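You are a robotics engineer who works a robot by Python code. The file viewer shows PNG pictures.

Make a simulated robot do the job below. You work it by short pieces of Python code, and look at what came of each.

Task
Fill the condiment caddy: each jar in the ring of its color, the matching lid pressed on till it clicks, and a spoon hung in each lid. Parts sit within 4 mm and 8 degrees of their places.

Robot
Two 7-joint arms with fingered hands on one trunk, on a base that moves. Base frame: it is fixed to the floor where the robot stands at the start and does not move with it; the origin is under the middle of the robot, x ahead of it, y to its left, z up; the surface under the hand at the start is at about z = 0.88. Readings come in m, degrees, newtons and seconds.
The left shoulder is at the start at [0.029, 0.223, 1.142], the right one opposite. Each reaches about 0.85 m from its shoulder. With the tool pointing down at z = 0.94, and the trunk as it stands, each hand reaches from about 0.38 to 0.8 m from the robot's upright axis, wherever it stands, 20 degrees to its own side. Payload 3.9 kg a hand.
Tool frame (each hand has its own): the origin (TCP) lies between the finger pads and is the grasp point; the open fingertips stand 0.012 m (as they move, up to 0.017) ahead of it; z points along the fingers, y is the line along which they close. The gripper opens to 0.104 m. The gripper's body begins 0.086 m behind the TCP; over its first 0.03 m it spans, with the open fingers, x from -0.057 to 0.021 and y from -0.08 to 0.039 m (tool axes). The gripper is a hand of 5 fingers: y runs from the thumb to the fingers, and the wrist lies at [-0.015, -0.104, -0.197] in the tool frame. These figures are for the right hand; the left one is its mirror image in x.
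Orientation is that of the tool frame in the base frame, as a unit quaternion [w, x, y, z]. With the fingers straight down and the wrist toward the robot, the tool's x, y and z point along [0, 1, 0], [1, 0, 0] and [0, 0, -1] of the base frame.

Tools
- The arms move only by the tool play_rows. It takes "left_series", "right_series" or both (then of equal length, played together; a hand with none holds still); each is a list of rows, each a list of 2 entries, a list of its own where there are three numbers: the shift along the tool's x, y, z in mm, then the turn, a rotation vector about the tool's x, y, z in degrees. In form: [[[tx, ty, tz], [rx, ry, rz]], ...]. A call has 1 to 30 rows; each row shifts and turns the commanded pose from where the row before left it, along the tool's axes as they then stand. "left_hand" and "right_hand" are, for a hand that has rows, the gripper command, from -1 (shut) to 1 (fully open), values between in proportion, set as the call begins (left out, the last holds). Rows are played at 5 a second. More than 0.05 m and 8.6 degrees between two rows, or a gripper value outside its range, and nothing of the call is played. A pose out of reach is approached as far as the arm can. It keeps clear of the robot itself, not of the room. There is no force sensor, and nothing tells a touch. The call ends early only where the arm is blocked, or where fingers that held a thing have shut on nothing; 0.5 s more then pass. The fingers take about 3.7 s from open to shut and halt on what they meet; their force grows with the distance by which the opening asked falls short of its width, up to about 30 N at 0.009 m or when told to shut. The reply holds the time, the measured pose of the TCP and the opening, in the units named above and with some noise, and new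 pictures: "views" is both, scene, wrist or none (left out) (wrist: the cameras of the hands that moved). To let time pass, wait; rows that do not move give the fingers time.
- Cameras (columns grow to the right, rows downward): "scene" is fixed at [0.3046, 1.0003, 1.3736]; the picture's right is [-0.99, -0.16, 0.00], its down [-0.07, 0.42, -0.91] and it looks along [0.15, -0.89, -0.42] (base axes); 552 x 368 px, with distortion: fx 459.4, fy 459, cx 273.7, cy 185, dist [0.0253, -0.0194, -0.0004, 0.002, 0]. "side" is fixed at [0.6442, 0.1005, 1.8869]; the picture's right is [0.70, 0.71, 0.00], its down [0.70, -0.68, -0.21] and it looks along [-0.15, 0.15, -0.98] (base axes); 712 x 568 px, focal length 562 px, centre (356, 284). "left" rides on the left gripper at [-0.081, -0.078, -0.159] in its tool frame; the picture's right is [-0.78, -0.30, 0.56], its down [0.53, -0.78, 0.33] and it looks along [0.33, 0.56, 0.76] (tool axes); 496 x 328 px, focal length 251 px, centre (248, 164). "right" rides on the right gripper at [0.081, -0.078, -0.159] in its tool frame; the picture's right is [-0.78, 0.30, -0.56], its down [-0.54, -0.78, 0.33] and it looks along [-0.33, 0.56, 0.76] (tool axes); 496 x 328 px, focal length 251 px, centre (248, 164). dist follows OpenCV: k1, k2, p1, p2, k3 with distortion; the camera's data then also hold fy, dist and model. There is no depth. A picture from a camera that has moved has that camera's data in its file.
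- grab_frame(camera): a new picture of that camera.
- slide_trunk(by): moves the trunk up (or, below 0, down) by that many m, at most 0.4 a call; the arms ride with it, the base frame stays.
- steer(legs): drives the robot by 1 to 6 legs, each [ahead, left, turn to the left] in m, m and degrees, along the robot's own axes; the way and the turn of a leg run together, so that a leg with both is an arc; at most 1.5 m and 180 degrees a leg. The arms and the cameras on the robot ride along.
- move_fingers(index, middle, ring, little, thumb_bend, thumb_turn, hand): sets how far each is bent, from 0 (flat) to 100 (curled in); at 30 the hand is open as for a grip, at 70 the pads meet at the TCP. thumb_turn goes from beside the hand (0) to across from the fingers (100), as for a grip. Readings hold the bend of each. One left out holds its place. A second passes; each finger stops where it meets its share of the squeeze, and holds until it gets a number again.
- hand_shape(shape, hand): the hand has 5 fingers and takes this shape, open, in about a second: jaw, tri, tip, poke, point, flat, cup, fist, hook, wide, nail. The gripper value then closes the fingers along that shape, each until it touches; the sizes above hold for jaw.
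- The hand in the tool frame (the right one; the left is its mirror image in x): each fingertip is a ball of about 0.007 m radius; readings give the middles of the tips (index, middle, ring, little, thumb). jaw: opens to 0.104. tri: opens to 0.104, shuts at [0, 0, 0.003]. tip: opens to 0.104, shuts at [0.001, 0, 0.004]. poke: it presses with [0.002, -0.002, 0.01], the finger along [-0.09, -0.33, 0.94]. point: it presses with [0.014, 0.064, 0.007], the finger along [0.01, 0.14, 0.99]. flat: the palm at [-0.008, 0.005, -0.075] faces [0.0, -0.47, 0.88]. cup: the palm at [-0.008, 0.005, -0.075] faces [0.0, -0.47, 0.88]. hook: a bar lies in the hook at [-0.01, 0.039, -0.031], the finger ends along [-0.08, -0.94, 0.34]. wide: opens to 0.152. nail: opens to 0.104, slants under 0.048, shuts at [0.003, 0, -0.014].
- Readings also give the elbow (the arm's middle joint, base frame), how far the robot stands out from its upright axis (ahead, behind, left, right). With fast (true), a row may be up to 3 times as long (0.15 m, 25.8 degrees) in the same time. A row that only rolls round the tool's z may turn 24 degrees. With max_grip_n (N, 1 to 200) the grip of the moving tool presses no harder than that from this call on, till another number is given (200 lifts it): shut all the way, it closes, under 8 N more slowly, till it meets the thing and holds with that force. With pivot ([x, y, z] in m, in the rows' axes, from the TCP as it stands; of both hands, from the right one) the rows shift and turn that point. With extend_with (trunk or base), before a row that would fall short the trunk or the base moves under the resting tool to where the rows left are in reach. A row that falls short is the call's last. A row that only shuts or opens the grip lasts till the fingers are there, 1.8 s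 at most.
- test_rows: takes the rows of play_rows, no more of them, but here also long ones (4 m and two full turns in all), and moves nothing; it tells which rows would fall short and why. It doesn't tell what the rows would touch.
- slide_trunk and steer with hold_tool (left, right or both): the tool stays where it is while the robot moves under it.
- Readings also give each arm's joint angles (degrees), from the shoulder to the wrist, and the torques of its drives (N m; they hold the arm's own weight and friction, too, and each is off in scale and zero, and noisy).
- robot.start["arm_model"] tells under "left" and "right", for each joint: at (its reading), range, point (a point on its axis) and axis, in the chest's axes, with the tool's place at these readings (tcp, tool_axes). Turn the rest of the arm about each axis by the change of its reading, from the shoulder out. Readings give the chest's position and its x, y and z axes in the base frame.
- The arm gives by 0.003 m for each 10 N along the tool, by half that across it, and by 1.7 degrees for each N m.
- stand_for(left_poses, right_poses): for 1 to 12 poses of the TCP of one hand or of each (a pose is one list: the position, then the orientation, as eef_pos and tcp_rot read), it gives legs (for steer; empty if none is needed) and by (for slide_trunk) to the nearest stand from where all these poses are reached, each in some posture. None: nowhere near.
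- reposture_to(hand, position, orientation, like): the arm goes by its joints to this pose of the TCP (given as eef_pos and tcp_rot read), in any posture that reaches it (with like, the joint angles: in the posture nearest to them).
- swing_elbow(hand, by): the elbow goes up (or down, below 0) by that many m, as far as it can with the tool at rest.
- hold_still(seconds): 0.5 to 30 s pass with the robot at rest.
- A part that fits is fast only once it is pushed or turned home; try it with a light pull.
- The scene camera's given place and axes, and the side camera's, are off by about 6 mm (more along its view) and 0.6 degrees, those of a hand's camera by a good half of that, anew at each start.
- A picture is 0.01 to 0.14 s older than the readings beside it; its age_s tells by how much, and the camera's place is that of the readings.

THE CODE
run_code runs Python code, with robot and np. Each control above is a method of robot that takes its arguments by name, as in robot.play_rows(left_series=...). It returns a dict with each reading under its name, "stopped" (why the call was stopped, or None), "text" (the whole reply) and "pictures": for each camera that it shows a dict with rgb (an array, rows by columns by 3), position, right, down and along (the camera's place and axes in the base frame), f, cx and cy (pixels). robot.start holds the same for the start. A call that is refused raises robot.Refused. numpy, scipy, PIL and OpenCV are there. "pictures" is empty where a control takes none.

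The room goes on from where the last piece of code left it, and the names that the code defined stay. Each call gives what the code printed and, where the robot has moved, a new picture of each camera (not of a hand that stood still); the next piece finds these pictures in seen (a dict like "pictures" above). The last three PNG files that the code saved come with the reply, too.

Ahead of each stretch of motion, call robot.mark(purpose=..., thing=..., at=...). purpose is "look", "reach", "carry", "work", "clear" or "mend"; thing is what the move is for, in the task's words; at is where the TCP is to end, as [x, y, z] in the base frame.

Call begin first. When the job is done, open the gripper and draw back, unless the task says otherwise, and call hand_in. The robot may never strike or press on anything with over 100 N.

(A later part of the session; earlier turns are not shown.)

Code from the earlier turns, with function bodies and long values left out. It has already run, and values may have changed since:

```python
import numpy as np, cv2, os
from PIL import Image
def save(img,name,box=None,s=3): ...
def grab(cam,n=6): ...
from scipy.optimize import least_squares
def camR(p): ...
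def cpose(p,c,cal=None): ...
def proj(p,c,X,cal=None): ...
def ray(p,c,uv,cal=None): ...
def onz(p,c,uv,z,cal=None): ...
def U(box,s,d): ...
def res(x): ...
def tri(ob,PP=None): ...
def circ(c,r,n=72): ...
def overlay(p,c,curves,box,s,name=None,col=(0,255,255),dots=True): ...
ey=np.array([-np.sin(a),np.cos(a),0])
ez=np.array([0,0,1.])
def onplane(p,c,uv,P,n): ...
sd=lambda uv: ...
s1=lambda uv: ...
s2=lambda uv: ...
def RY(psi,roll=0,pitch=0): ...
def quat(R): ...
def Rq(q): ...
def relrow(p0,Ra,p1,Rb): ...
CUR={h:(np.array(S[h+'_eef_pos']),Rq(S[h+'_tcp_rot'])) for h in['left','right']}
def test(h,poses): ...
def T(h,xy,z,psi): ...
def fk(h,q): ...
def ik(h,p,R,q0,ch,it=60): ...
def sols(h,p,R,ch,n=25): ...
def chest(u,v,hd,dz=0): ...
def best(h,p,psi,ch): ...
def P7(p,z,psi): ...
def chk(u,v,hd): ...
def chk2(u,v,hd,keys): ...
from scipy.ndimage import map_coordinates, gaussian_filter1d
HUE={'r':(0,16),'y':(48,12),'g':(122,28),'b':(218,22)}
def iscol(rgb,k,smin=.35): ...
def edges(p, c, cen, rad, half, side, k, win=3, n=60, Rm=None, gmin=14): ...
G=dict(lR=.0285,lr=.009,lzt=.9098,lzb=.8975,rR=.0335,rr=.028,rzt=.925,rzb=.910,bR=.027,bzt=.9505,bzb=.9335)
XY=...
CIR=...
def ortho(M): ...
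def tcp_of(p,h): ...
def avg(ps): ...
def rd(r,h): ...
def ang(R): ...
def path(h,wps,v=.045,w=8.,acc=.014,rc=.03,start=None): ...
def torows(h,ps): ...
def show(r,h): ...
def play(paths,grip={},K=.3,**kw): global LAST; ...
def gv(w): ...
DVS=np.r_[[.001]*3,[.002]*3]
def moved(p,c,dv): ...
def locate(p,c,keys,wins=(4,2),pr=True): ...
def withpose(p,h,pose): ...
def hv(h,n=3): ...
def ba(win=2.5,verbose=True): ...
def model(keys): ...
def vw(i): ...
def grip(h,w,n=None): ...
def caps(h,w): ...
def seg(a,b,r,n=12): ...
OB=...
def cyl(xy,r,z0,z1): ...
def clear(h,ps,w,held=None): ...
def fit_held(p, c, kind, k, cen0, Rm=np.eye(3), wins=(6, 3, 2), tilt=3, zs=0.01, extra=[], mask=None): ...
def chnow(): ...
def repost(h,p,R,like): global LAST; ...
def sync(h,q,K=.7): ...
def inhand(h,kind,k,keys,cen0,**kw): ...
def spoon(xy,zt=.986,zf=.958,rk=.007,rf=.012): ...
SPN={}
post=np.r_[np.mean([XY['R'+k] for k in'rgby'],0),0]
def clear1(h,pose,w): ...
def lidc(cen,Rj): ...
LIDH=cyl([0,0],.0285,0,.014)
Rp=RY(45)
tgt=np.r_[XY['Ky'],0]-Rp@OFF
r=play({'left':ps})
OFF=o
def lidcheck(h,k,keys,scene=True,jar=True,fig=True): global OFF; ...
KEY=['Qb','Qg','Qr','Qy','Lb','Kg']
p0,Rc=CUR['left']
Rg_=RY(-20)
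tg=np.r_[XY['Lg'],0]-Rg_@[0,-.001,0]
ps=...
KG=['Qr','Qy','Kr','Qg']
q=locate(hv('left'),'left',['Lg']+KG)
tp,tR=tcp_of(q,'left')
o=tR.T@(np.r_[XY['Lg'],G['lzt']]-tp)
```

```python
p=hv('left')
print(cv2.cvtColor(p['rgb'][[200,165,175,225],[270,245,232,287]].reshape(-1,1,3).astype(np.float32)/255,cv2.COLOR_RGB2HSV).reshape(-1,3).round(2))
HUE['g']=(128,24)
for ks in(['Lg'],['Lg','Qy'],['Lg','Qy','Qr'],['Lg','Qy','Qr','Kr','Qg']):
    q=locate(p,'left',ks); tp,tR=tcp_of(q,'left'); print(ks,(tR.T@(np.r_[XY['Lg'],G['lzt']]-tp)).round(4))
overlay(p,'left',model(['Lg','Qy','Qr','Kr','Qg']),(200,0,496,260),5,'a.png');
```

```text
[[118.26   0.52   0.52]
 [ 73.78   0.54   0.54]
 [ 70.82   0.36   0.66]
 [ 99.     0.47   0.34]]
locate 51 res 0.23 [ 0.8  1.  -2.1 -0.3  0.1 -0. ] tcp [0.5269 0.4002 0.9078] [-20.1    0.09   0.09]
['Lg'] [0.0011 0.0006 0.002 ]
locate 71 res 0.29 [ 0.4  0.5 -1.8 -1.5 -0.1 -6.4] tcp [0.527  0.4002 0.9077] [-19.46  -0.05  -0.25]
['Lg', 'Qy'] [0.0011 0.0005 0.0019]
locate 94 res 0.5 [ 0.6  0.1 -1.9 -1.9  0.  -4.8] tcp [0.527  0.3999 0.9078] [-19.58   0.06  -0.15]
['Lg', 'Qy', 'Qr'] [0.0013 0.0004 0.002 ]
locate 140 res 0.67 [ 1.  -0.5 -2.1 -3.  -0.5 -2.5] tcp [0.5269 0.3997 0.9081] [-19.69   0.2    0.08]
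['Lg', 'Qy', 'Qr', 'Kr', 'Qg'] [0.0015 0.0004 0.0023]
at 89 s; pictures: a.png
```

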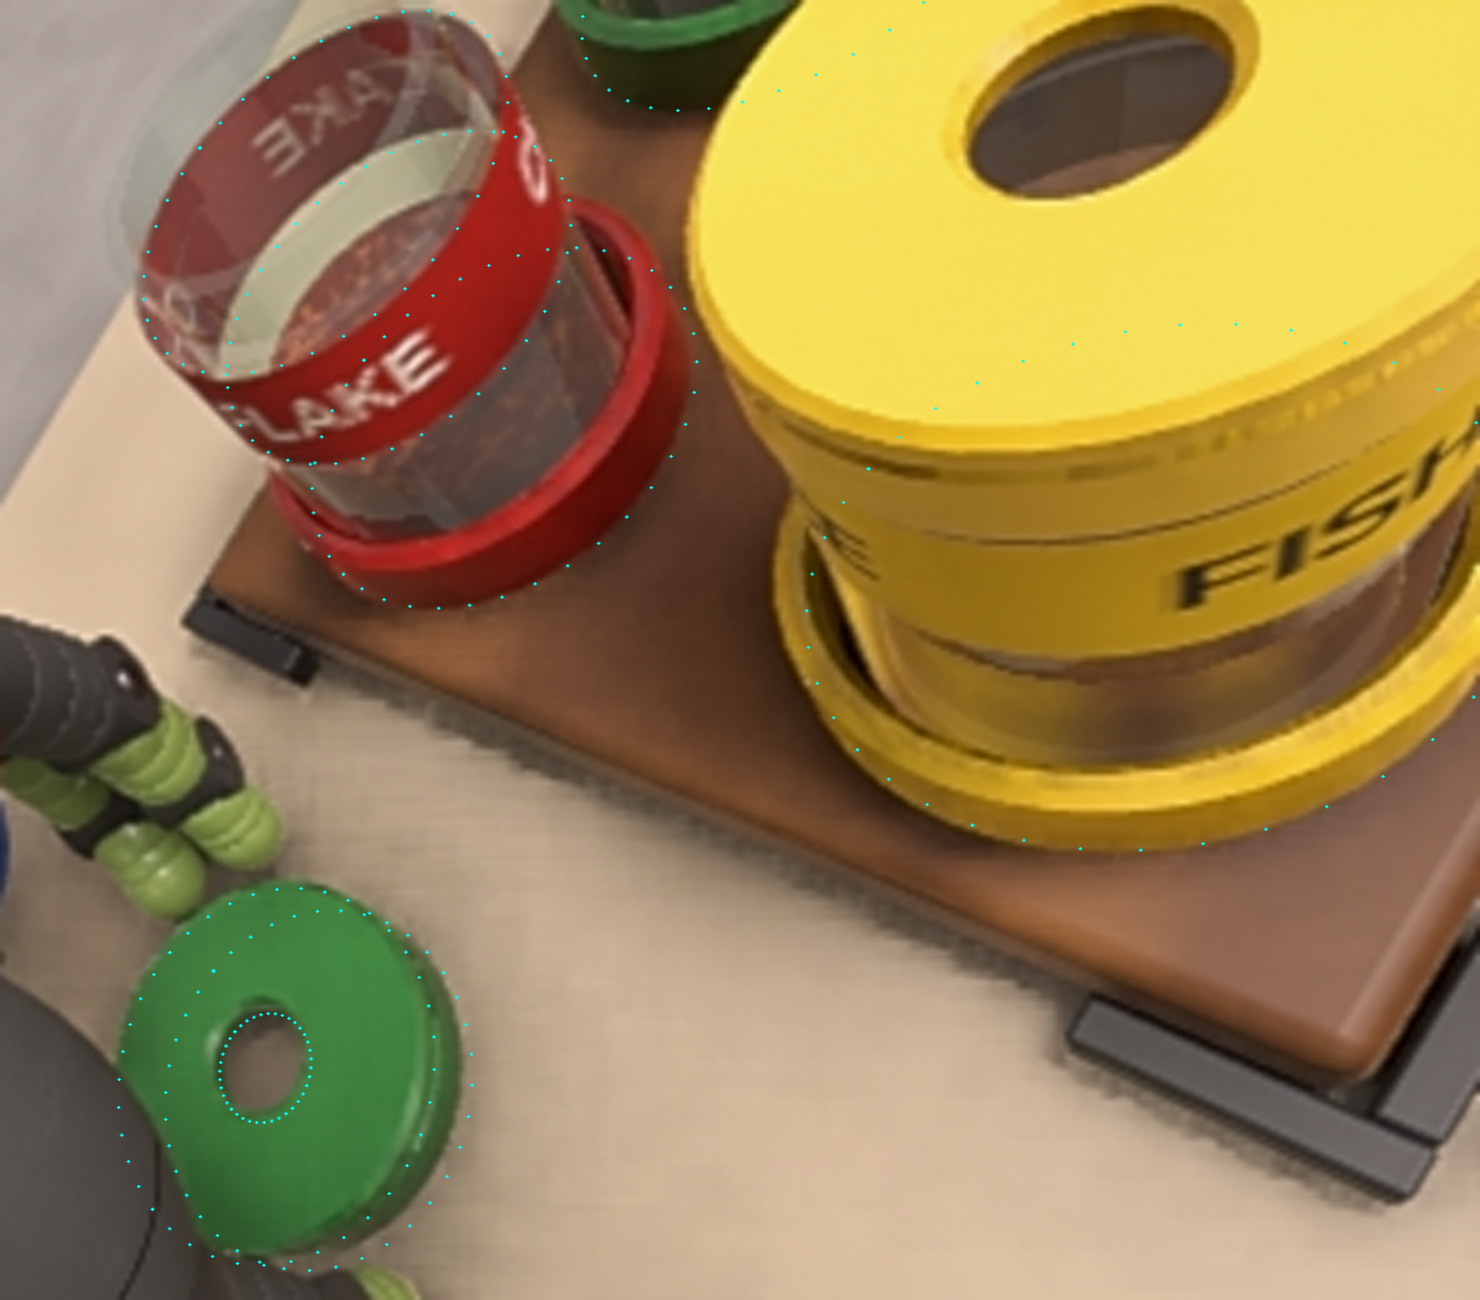

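```python
r=grip('left',0,15); assert .04<r['left_grip_width']<.058
q,cen,Rj,OFF=inhand('left','L','g',KG,np.r_[XY['Lg'],G['lzt']],wins=(5,3,2),zs=.0003,tilt=3)
assert np.linalg.norm(OFF)<.005
Rp=RY(-78); tgt=np.r_[XY['Kg'],0]-Rp@OFF; p0=CUR['left'][0]
ps=path('left',[([*p0[:2],1.0],RY(-25)),([.585,.335,1.015],RY(-60)),([*tgt[:2],1.015],Rp),([*tgt[:2],.992],Rp)],v=.04,rc=.02,acc=.01)
assert clear('left',ps,.052,LIDH)>.004
robot.mark(purpose='carry',thing='green lid',at=[*map(float,tgt[:2]),0.98])
r=play({'left':ps+[ps[-1]]*2})
KEY=['Qb','Qg','Qy','Kb','Lr']
cen,Rj,cj=lidcheck('left','g',KEY)
```

```text
dev [ 0.8 -1.5  0.4] [ 0.02  0.01 -0.04]
left t 91.2 stop None pos [0.5306, 0.3992, 0.9057] [-20.2    0.09   0.07] cmd [0.5291 0.4001 0.9063] [-20.05   0.03   0.03] w 0.0468 
  tips [[-0.009, 0.0292, 0.004], [0.0094, 0.0293, 0.0035], [0.0, -0.0349, 0.0031]] bend [53.0, 53.0, 100.0, 100.0, 50.0, 100.0] 
  q [98.7, 43.4, -103.6, 101.6, 69.7, -47.7, 37.3] tq [18.99, -1.78, 6.43, -0.54, -0.32, 0.43, 0.11] el [0.2192, 0.6548, 1.1619]
locate 89 res 0.34 [-0.  -0.1  0.1 -0.1  0.2 -0.2] tcp [0.5297 0.3989 0.9065] [-20.06   0.06   0.02]
sync [ 0.6 -1.1  0.2]
held [0.5283 0.4002 0.9057] tilt [0.9 1.3 0. ] n 73 res 0.3 sd [0.2 0.1 0.3] [0.7 0.4]
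off [ 0.0007 -0.0018  0.0008]
clear left {'post': 0.019, 'Jb': 0.038, 'Jg': 0.006, 'Jr': 0.024}
  dev [-2.6  2.2 -1.1] [-0.16 -0.01  0.31]
left t 94.8 stop None pos [0.5859, 0.2124, 0.9905] [-77.71  -0.11  -0.01] cmd [0.5874 0.2109 0.9917] [-77.91  -0.05  -0.01] w 0.0468 
  tips [[-0.009, 0.0292, 0.004], [0.0094, 0.0293, 0.0035], [0.0, -0.0349, 0.0031]] bend [53.0, 53.0, 100.0, 100.0, 51.0, 100.0] 
  q [96.5, 8.4, -85.7, 56.8, 114.5, -67.2, -43.7] tq [24.53, -0.96, 5.72, -0.46, 0.26, 0.41, 0.07] el [0.324, 0.4883, 1.1588]
locate 64 res 0.25 [ 0.3  1.6 -1.6 -0.1 -0.2 -3.1] tcp [0.585  0.2146 0.9914] [-77.4   -0.28  -0.2 ]
sync [-2.4  3.8 -0.3]
held [0.5858 0.217  0.9909] tilt [-0.4  4.6  0. ] n 142 res 0.45 sd [0.2 0.2 0.4] [0.6 0.6]
off [ 0.0013 -0.0022  0.0004]
held [0.5894 0.2075 0.9645] tilt [-0.  0.  0.] n 4 res 0.08 sd [0.3 0.5 0.3] [0. 0.]
jar-lid [  3.6  -9.5 -26.4]
at 95 s; pictures: scene, left, side, a.png, b.png
```

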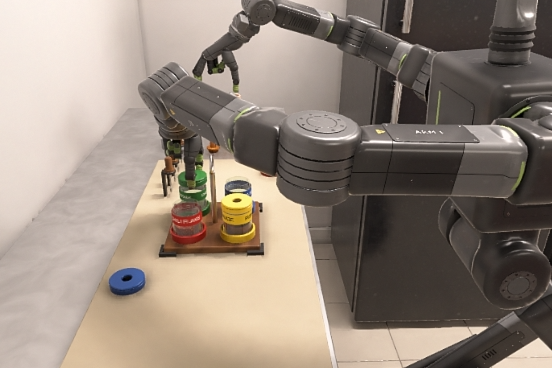

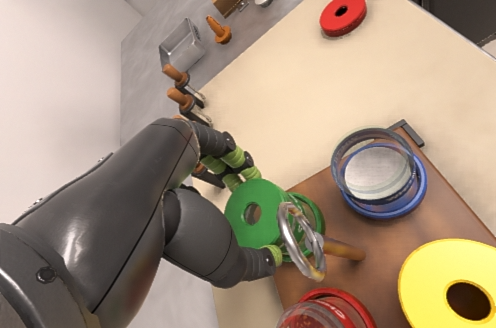

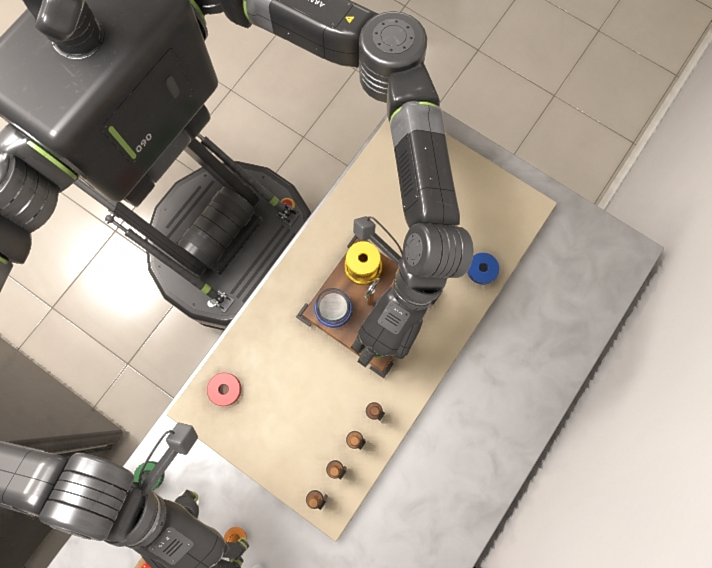

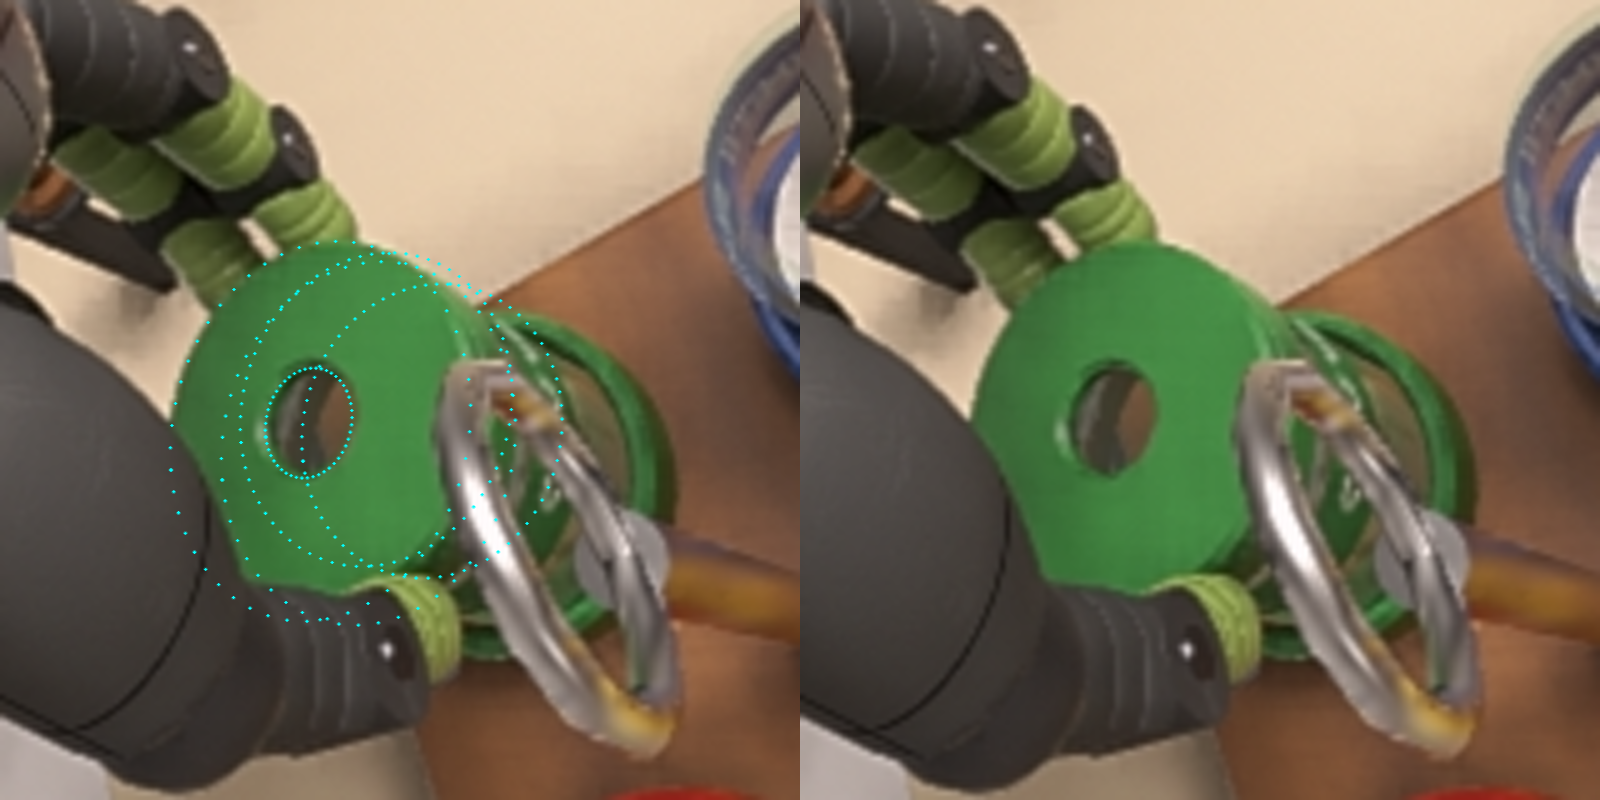

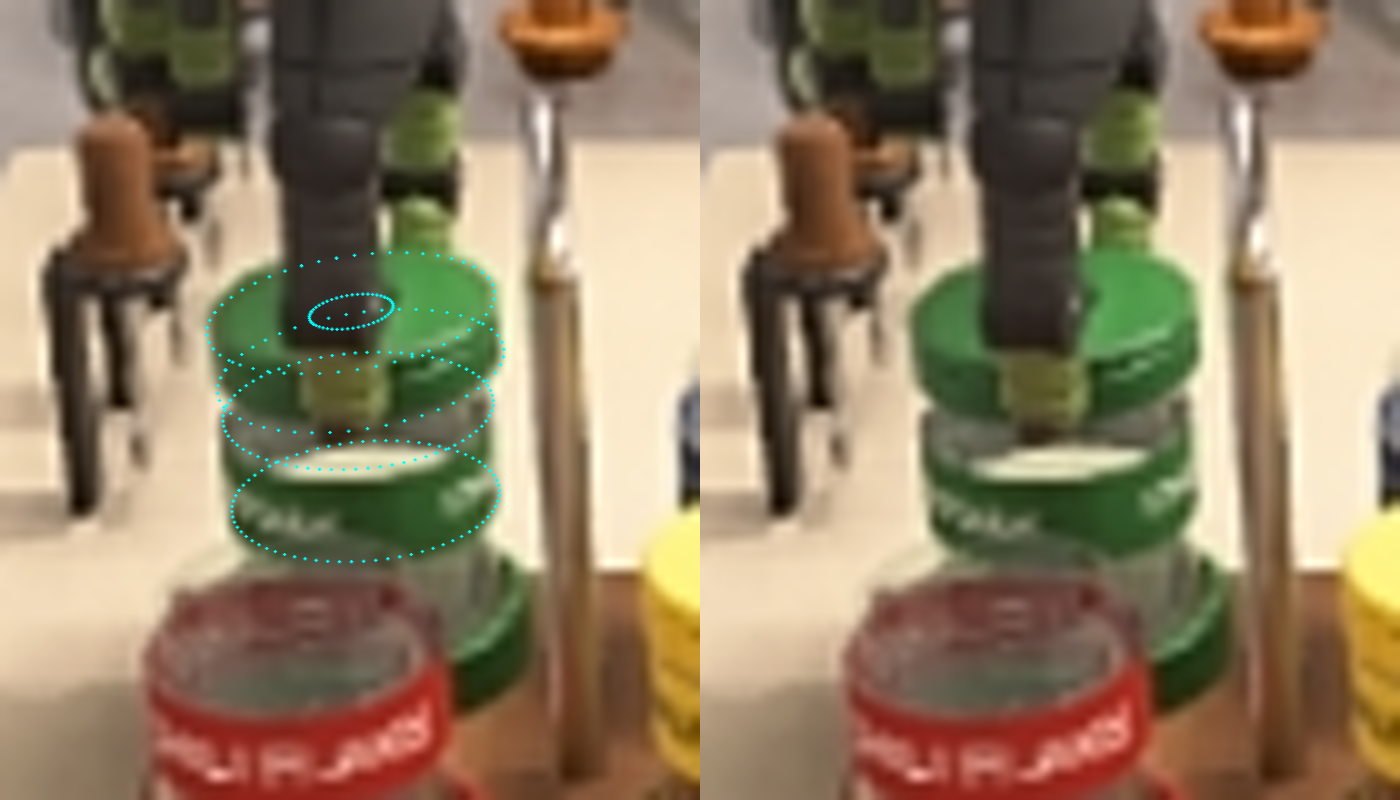

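```python
_edges=edges
def edges(p,c,cen,rad,half,side,k,win=3,n=60,Rm=None,gmin=14):
    e=_edges(p,c,cen,rad,half,side,k,win,n,Rm,gmin)
    if e is None: return None
    O=np.r_[seg(post+.91*ez,post+1.02*ez,.006,40),np.c_[post+1.036*ez+.017*(np.cos(t2)*ey+np.sin(t2)*ez),np.full(60,.004)]]
    o,R=cpose(p,c); dz=(O[:,:3]-o)@R[:,2]
    if dz.min()>.03:
        uv=proj(p,c,O[:,:3]); rr=O[:,3]*p['f']/dz+2
        e=e[(np.linalg.norm(e[:,None,3:5]-uv[None],axis=2)>rr).all(1)]
    return e if len(e)>=4 else None
t2=np.linspace(0,2*np.pi,60)[:,None]
G['mzt']=.9795; CIR['M']=[('lR','mzt',-1,1)]; XY['My']=XY['Ky']
CIR['F']=[('bR','kzt',-1,1)]
p=hv('left'); print(tcp_of(p,'left')[0])
ks=['Qb','Qg','Qr','Kb','Lr','Kr','Kg','My']
q=locate(p,'left',['Qb','Qg','Qr','Lr','My'])
q2=locate(p,'left',['Qb','Qg','Qr','Lr'])
overlay(p,'left',model(ks)+sum([spoon(SPN[i][:2],.9855) for i in'34'],[]),(156,0,496,328),4,'a.png');
overlay(q,'left',model(ks)+sum([spoon(SPN[i][:2],.9855) for i in'34'],[]),(156,0,496,328),4,'b.png');
```

```text
[0.58551746 0.21237842 0.99091458]
locate 98 res 0.33 [ 0.2  3.8  0.5  3.9  0.5 -3.2] tcp [0.5862 0.2141 0.9892] [-77.68  -0.59  -0.4 ]
locate 72 res 0.36 [ 0.4  1.7 -1.   0.6 -0.3 -2.5] tcp [0.5853 0.2141 0.9909] [-77.49  -0.32  -0.17]
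at 95 s; pictures: a.png, b.png
```

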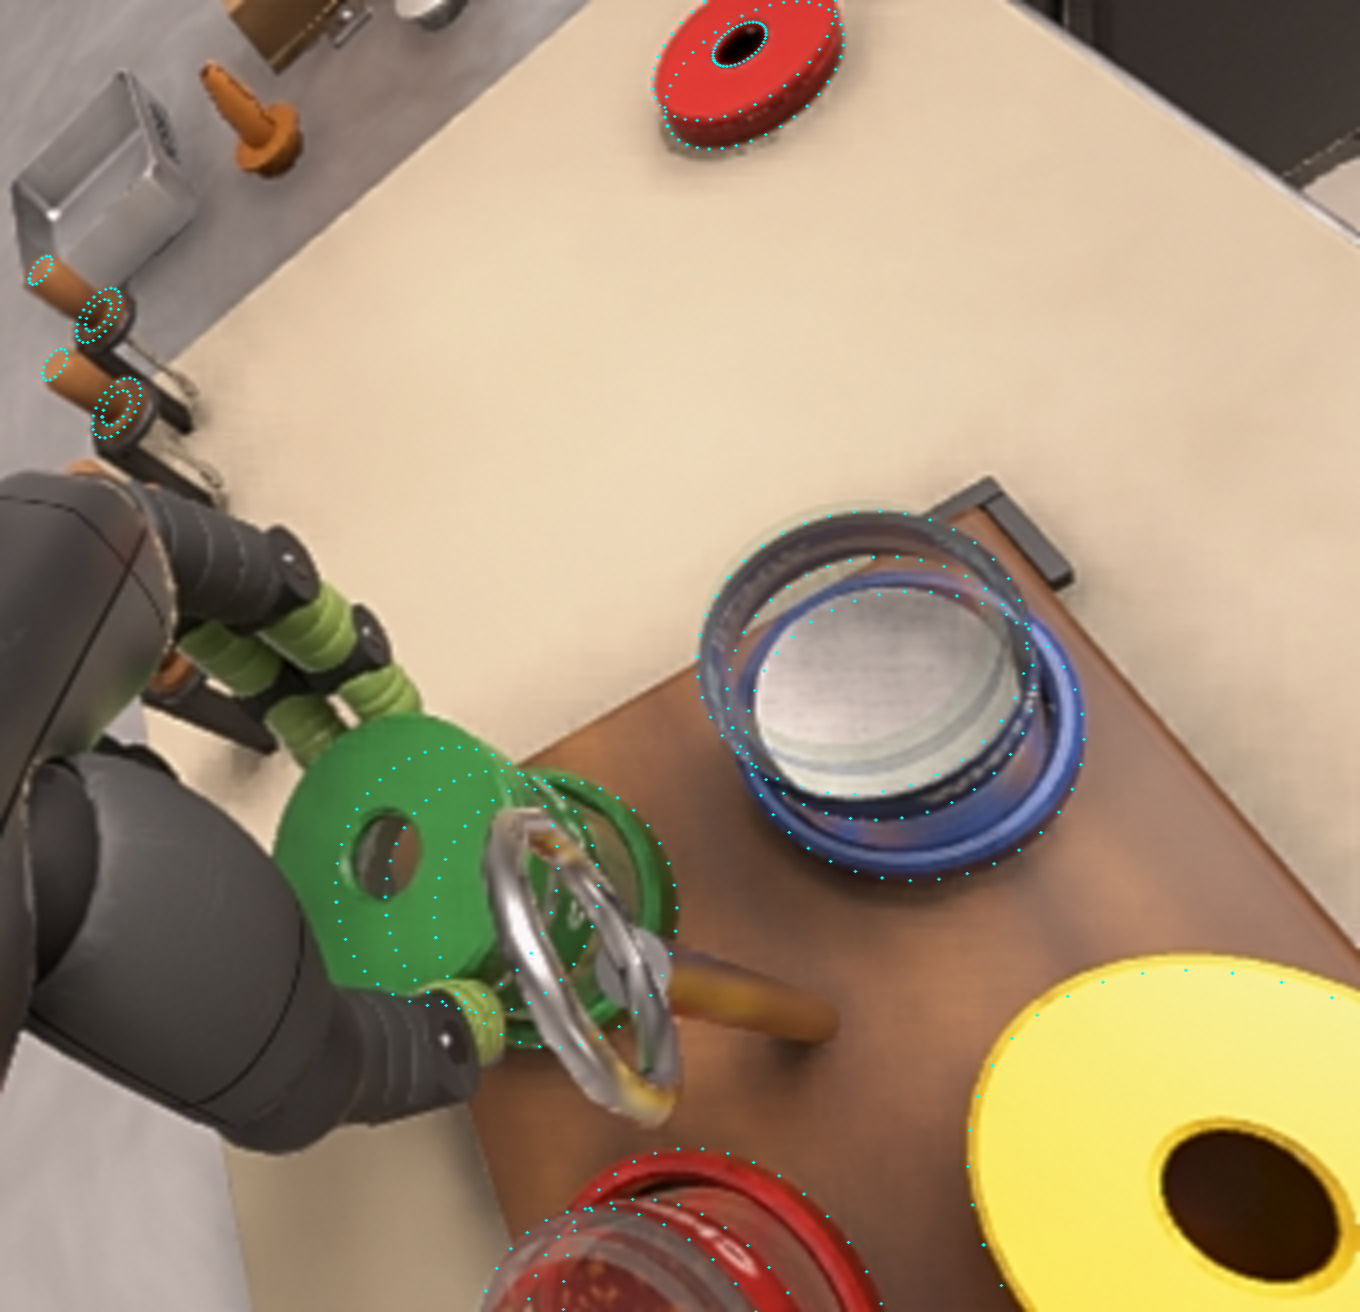

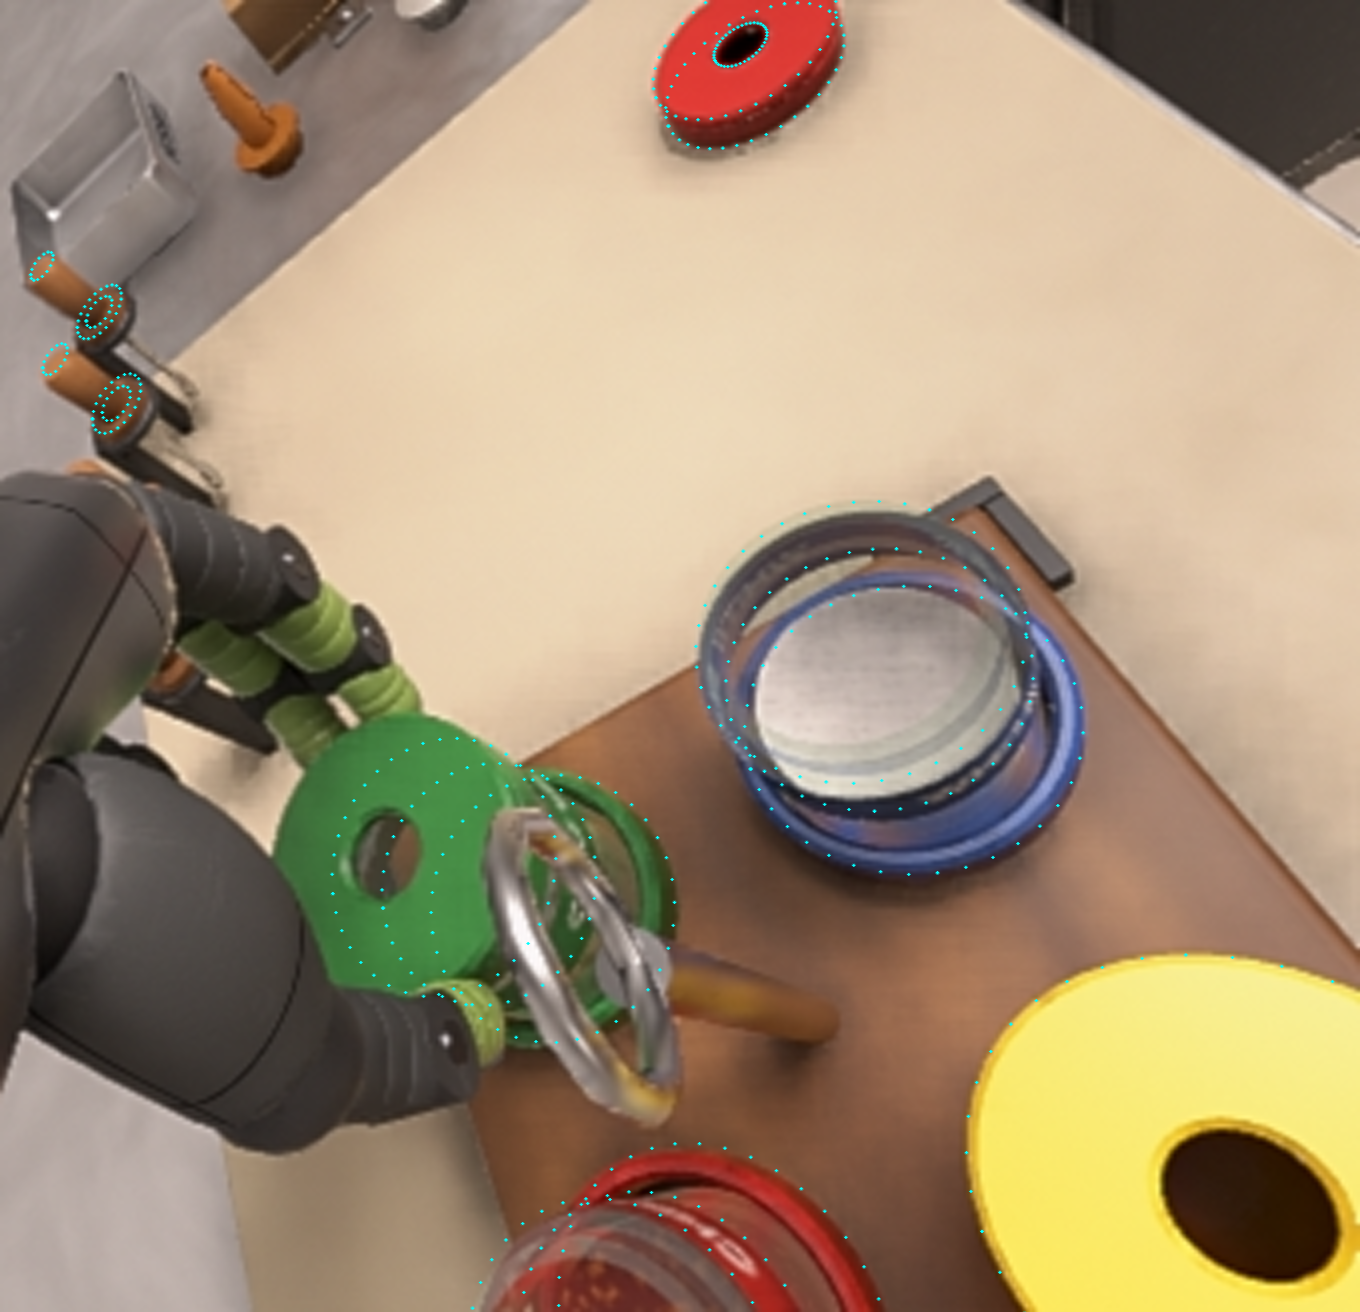

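```python
def edges_any(p,c,cen,rad,half,win=2,n=90,gmin=12):
    t=np.linspace(0,2*np.pi,n,endpoint=False); rw=np.c_[np.cos(t),np.sin(t),0*t]; tw=np.c_[-np.sin(t),np.cos(t),0*t]
    X=cen+rad*rw; o,Rc=cpose(p,c); uv=proj(p,c,X); tt=proj(p,c,X+1e-4*tw)-uv; nn=np.c_[tt[:,1],-tt[:,0]]; nn/=np.linalg.norm(nn,axis=1,keepdims=True)
    H,W=p['rgb'].shape[:2]; ok=(((o-X)*rw).sum(1)*half>=0)&(uv[:,0]>4)&(uv[:,0]<W-4)&(uv[:,1]>4)&(uv[:,1]<H-4)
    if 'big' not in p: p['big']=cv2.resize(p['rgb'].astype(np.float32),None,fx=4,fy=4,interpolation=cv2.INTER_LANCZOS4)
    s=np.arange(-win-1,win+1.01,.125); out=[]
    for i in np.where(ok)[0]:
        qq=(uv[i]+s[:,None]*nn[i])*4-.5
        pr=np.stack([map_coordinates(p['big'][:,:,j],[qq[:,1],qq[:,0]],order=1,mode='nearest') for j in range(3)],1)
        g=np.linalg.norm(gaussian_filter1d(pr,4,axis=0,order=1),axis=1)*8; j=g.argmax()
        if 8<=j<len(s)-8 and g[j]>gmin: out.append((*X[i],*(uv[i]+s[j]*nn[i]),*nn[i]))
    return np.array(out).reshape(-1,7)
def locate2(p,c,feats,wins=(2.5,1.5),name=None):
    dv=np.zeros(6)
    for win in wins:
        q=moved(p,c,dv); e=np.vstack([edges_any(q,c,cen,rad,half,win) for cen,rad,half in feats])
        f=lambda d:((proj(moved(p,c,d),c,e[:,:3])-e[:,3:5])*e[:,5:7]).sum(1)/.6
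        so=least_squares(lambda d:np.r_[.6*np.sign(f(d))*np.sqrt(np.log1p(f(d)**2)),d/DVS],dv,x_scale=DVS); dv=so.x
    q=moved(p,c,dv); print('locate2',len(e),'res',round(np.median(abs(f(dv)))*.9,2),(dv/DVS).round(1),'tcp',tcp_of(q,c)[0].round(4),ang(tcp_of(q,c)[1]))
    return q
def FR(k): return (np.r_[XY['R'+k],G['rzt']],G['rR'],-1)
def FK(k): return (np.r_[XY['K'+k],G['kzt']],G['bR'],-1)
def FL(k): return [(np.r_[XY['L'+k],G['lzt']],G['lR'],-1),(np.r_[XY['L'+k],G['lzb']],G['lR'],1)]
FE=[FR('r'),FR('b'),FR('g'),FK('b'),FK('r')]+FL('r')
def lidcheck2(h,k,FE,scene=True):
    global OFF
    q=locate2(hv(h),h,FE); tp,tR=tcp_of(q,h); SC=grab('scene',5)
    c1,R1=fit_held(q,h,'L',k,tp+tR@OFF,wins=(2,1.5),zs=.0003,tilt=.5); print('off',(tR.T@(c1-tp)).round(4))
    if scene: cen,Rj=fit_held(q,h,'L',k,c1,wins=(1.5,1),zs=.001,tilt=1.5,extra=[(SC,'scene')])
    else: cen,Rj=c1,R1
    cj=np.r_[XY['K'+k],G['kzt']]; print('jar-lid',((cj-c1)*1000).round(1),((cj-cen)*1000).round(1))
    cv=lidc(cen,Rj)+[circ(cj,G['bR']),circ(cj-.0205*ez,G['bR'])]
    box=(190,130,350,290) if h=='left' else (146,130,306,290)
    Image.fromarray(np.hstack([overlay(q,h,cv,box,5),overlay(q,h,[],box,5)])).save('a.png')
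    u,v=proj(SC,'scene',cj)[0].astype(int); box=(u-30,v-30,u+30,v+30)
    Image.fromarray(np.hstack([overlay(SC,'scene',cv,box,12),overlay(SC,'scene',[],box,12)])).save('b.png')
    return q,cen,Rj,cj
OFF=np.array([.0007,-.0018,.0008])
q,cen,Rj,cj=lidcheck2('left','g',FE); sync('left',q,1)
```

```text
locate2 206 res 0.41 [-0.3 -0.1  0.2 -0.  -0.2  0. ] tcp [0.5859 0.2121 0.991 ] [-77.68  -0.17  -0.  ]
held [0.5864 0.2141 0.99  ] tilt [0.6 0.4 0. ] n 61 res 0.39 sd [0.2 0.2 0.3] [0.4 0.4]
off [ 0.0009 -0.0018  0.001 ]
held [0.5863 0.2144 0.9906] tilt [0.8 1.7 0. ] n 120 res 0.35 sd [0.2 0.2 0.4] [0.5 0.7]
jar-lid [  2.1  -2.1 -25.5] [  2.1  -2.3 -26.1]
sync [ 0.2 -1.3 -0.4]
at 95 s; pictures: a.png, b.png
```

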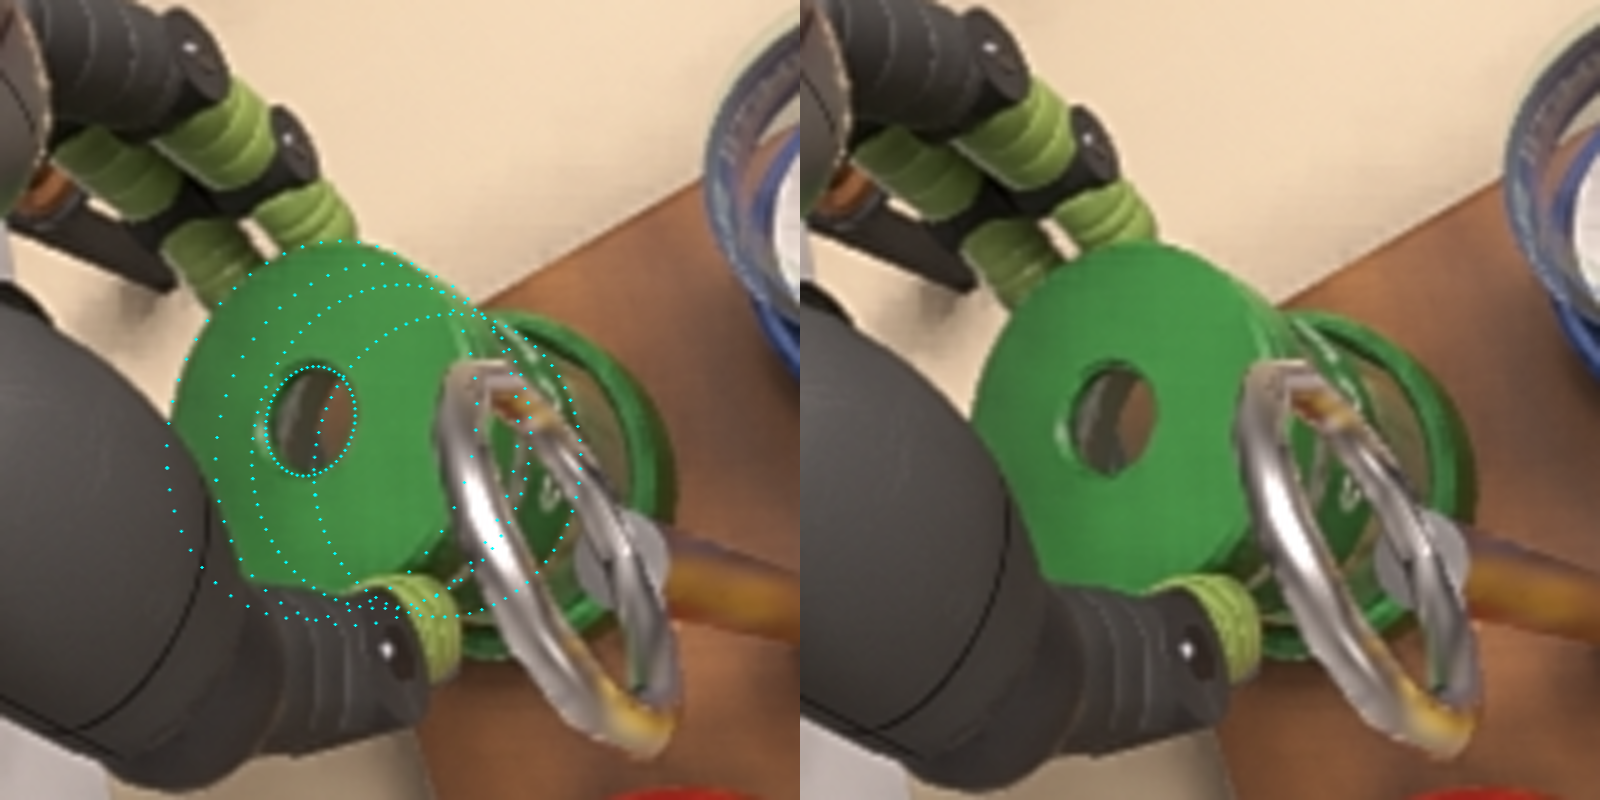

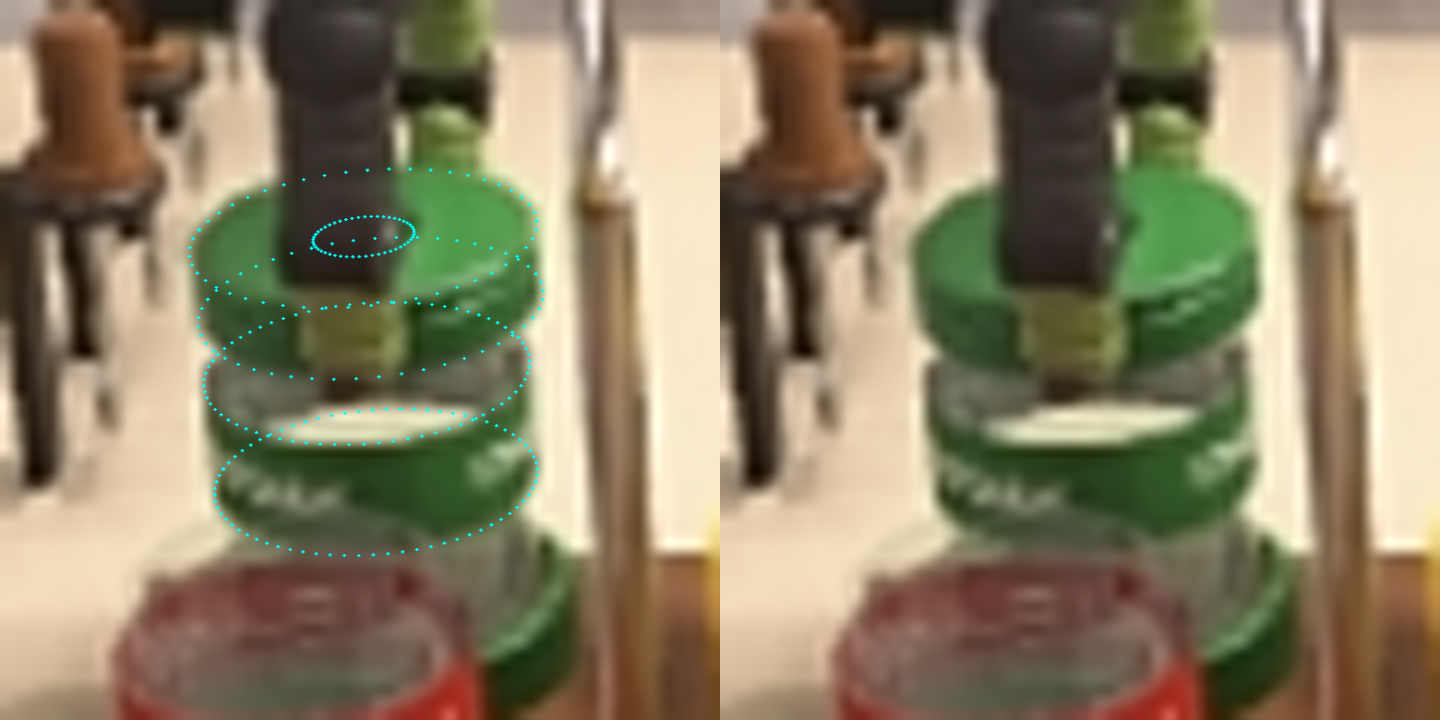

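```python
p0,Rc=CUR['left']
play({'left':path('left',[(p0+[.0011,-.0011,-.0037],Rc)],v=.003,acc=.002)})
q,cen,Rj,cj=lidcheck2('left','g',FE); sync('left',q,1)
```

```text
dev [ 2.1 -0.9  2.5] [ 0.06 -0.05  0.01]
left t 95.6 stop None pos [0.5903, 0.2104, 0.9898] [-77.71  -0.11  -0.01] cmd [0.5876 0.2108 0.9881] [-77.66  -0.15  -0.03] w 0.0468 
  tips [[-0.009, 0.0292, 0.004], [0.0094, 0.0293, 0.0035], [0.0, -0.0349, 0.0031]] bend [53.0, 53.0, 100.0, 100.0, 51.0, 100.0] 
  q [96.2, 7.8, -85.6, 55.6, 114.5, -67.3, -44.3] tq [24.94, -0.69, 5.83, -0.32, 0.4, 0.31, -0.01] el [0.3278, 0.4838, 1.1616]
locate2 204 res 0.43 [ 0.7  0.9  0.  -0.2  0.2  0.1] tcp [0.5888 0.211  0.989 ] [-77.66  -0.08   0.01]
held [0.5892 0.2131 0.988 ] tilt [0.5 0.2 0. ] n 58 res 0.41 sd [0.2 0.2 0.3] [0.4 0.4]
off [ 0.0008 -0.0019  0.001 ]
held [0.5891 0.2132 0.9882] tilt [0.3 1.4 0. ] n 91 res 0.37 sd [0.2 0.2 0.4] [0.7 0.7]
jar-lid [ -0.7  -1.  -23.5] [ -0.7  -1.1 -23.7]
sync [1.2 0.3 1. ]
at 96 s; pictures: scene, side, a.png, b.png
```

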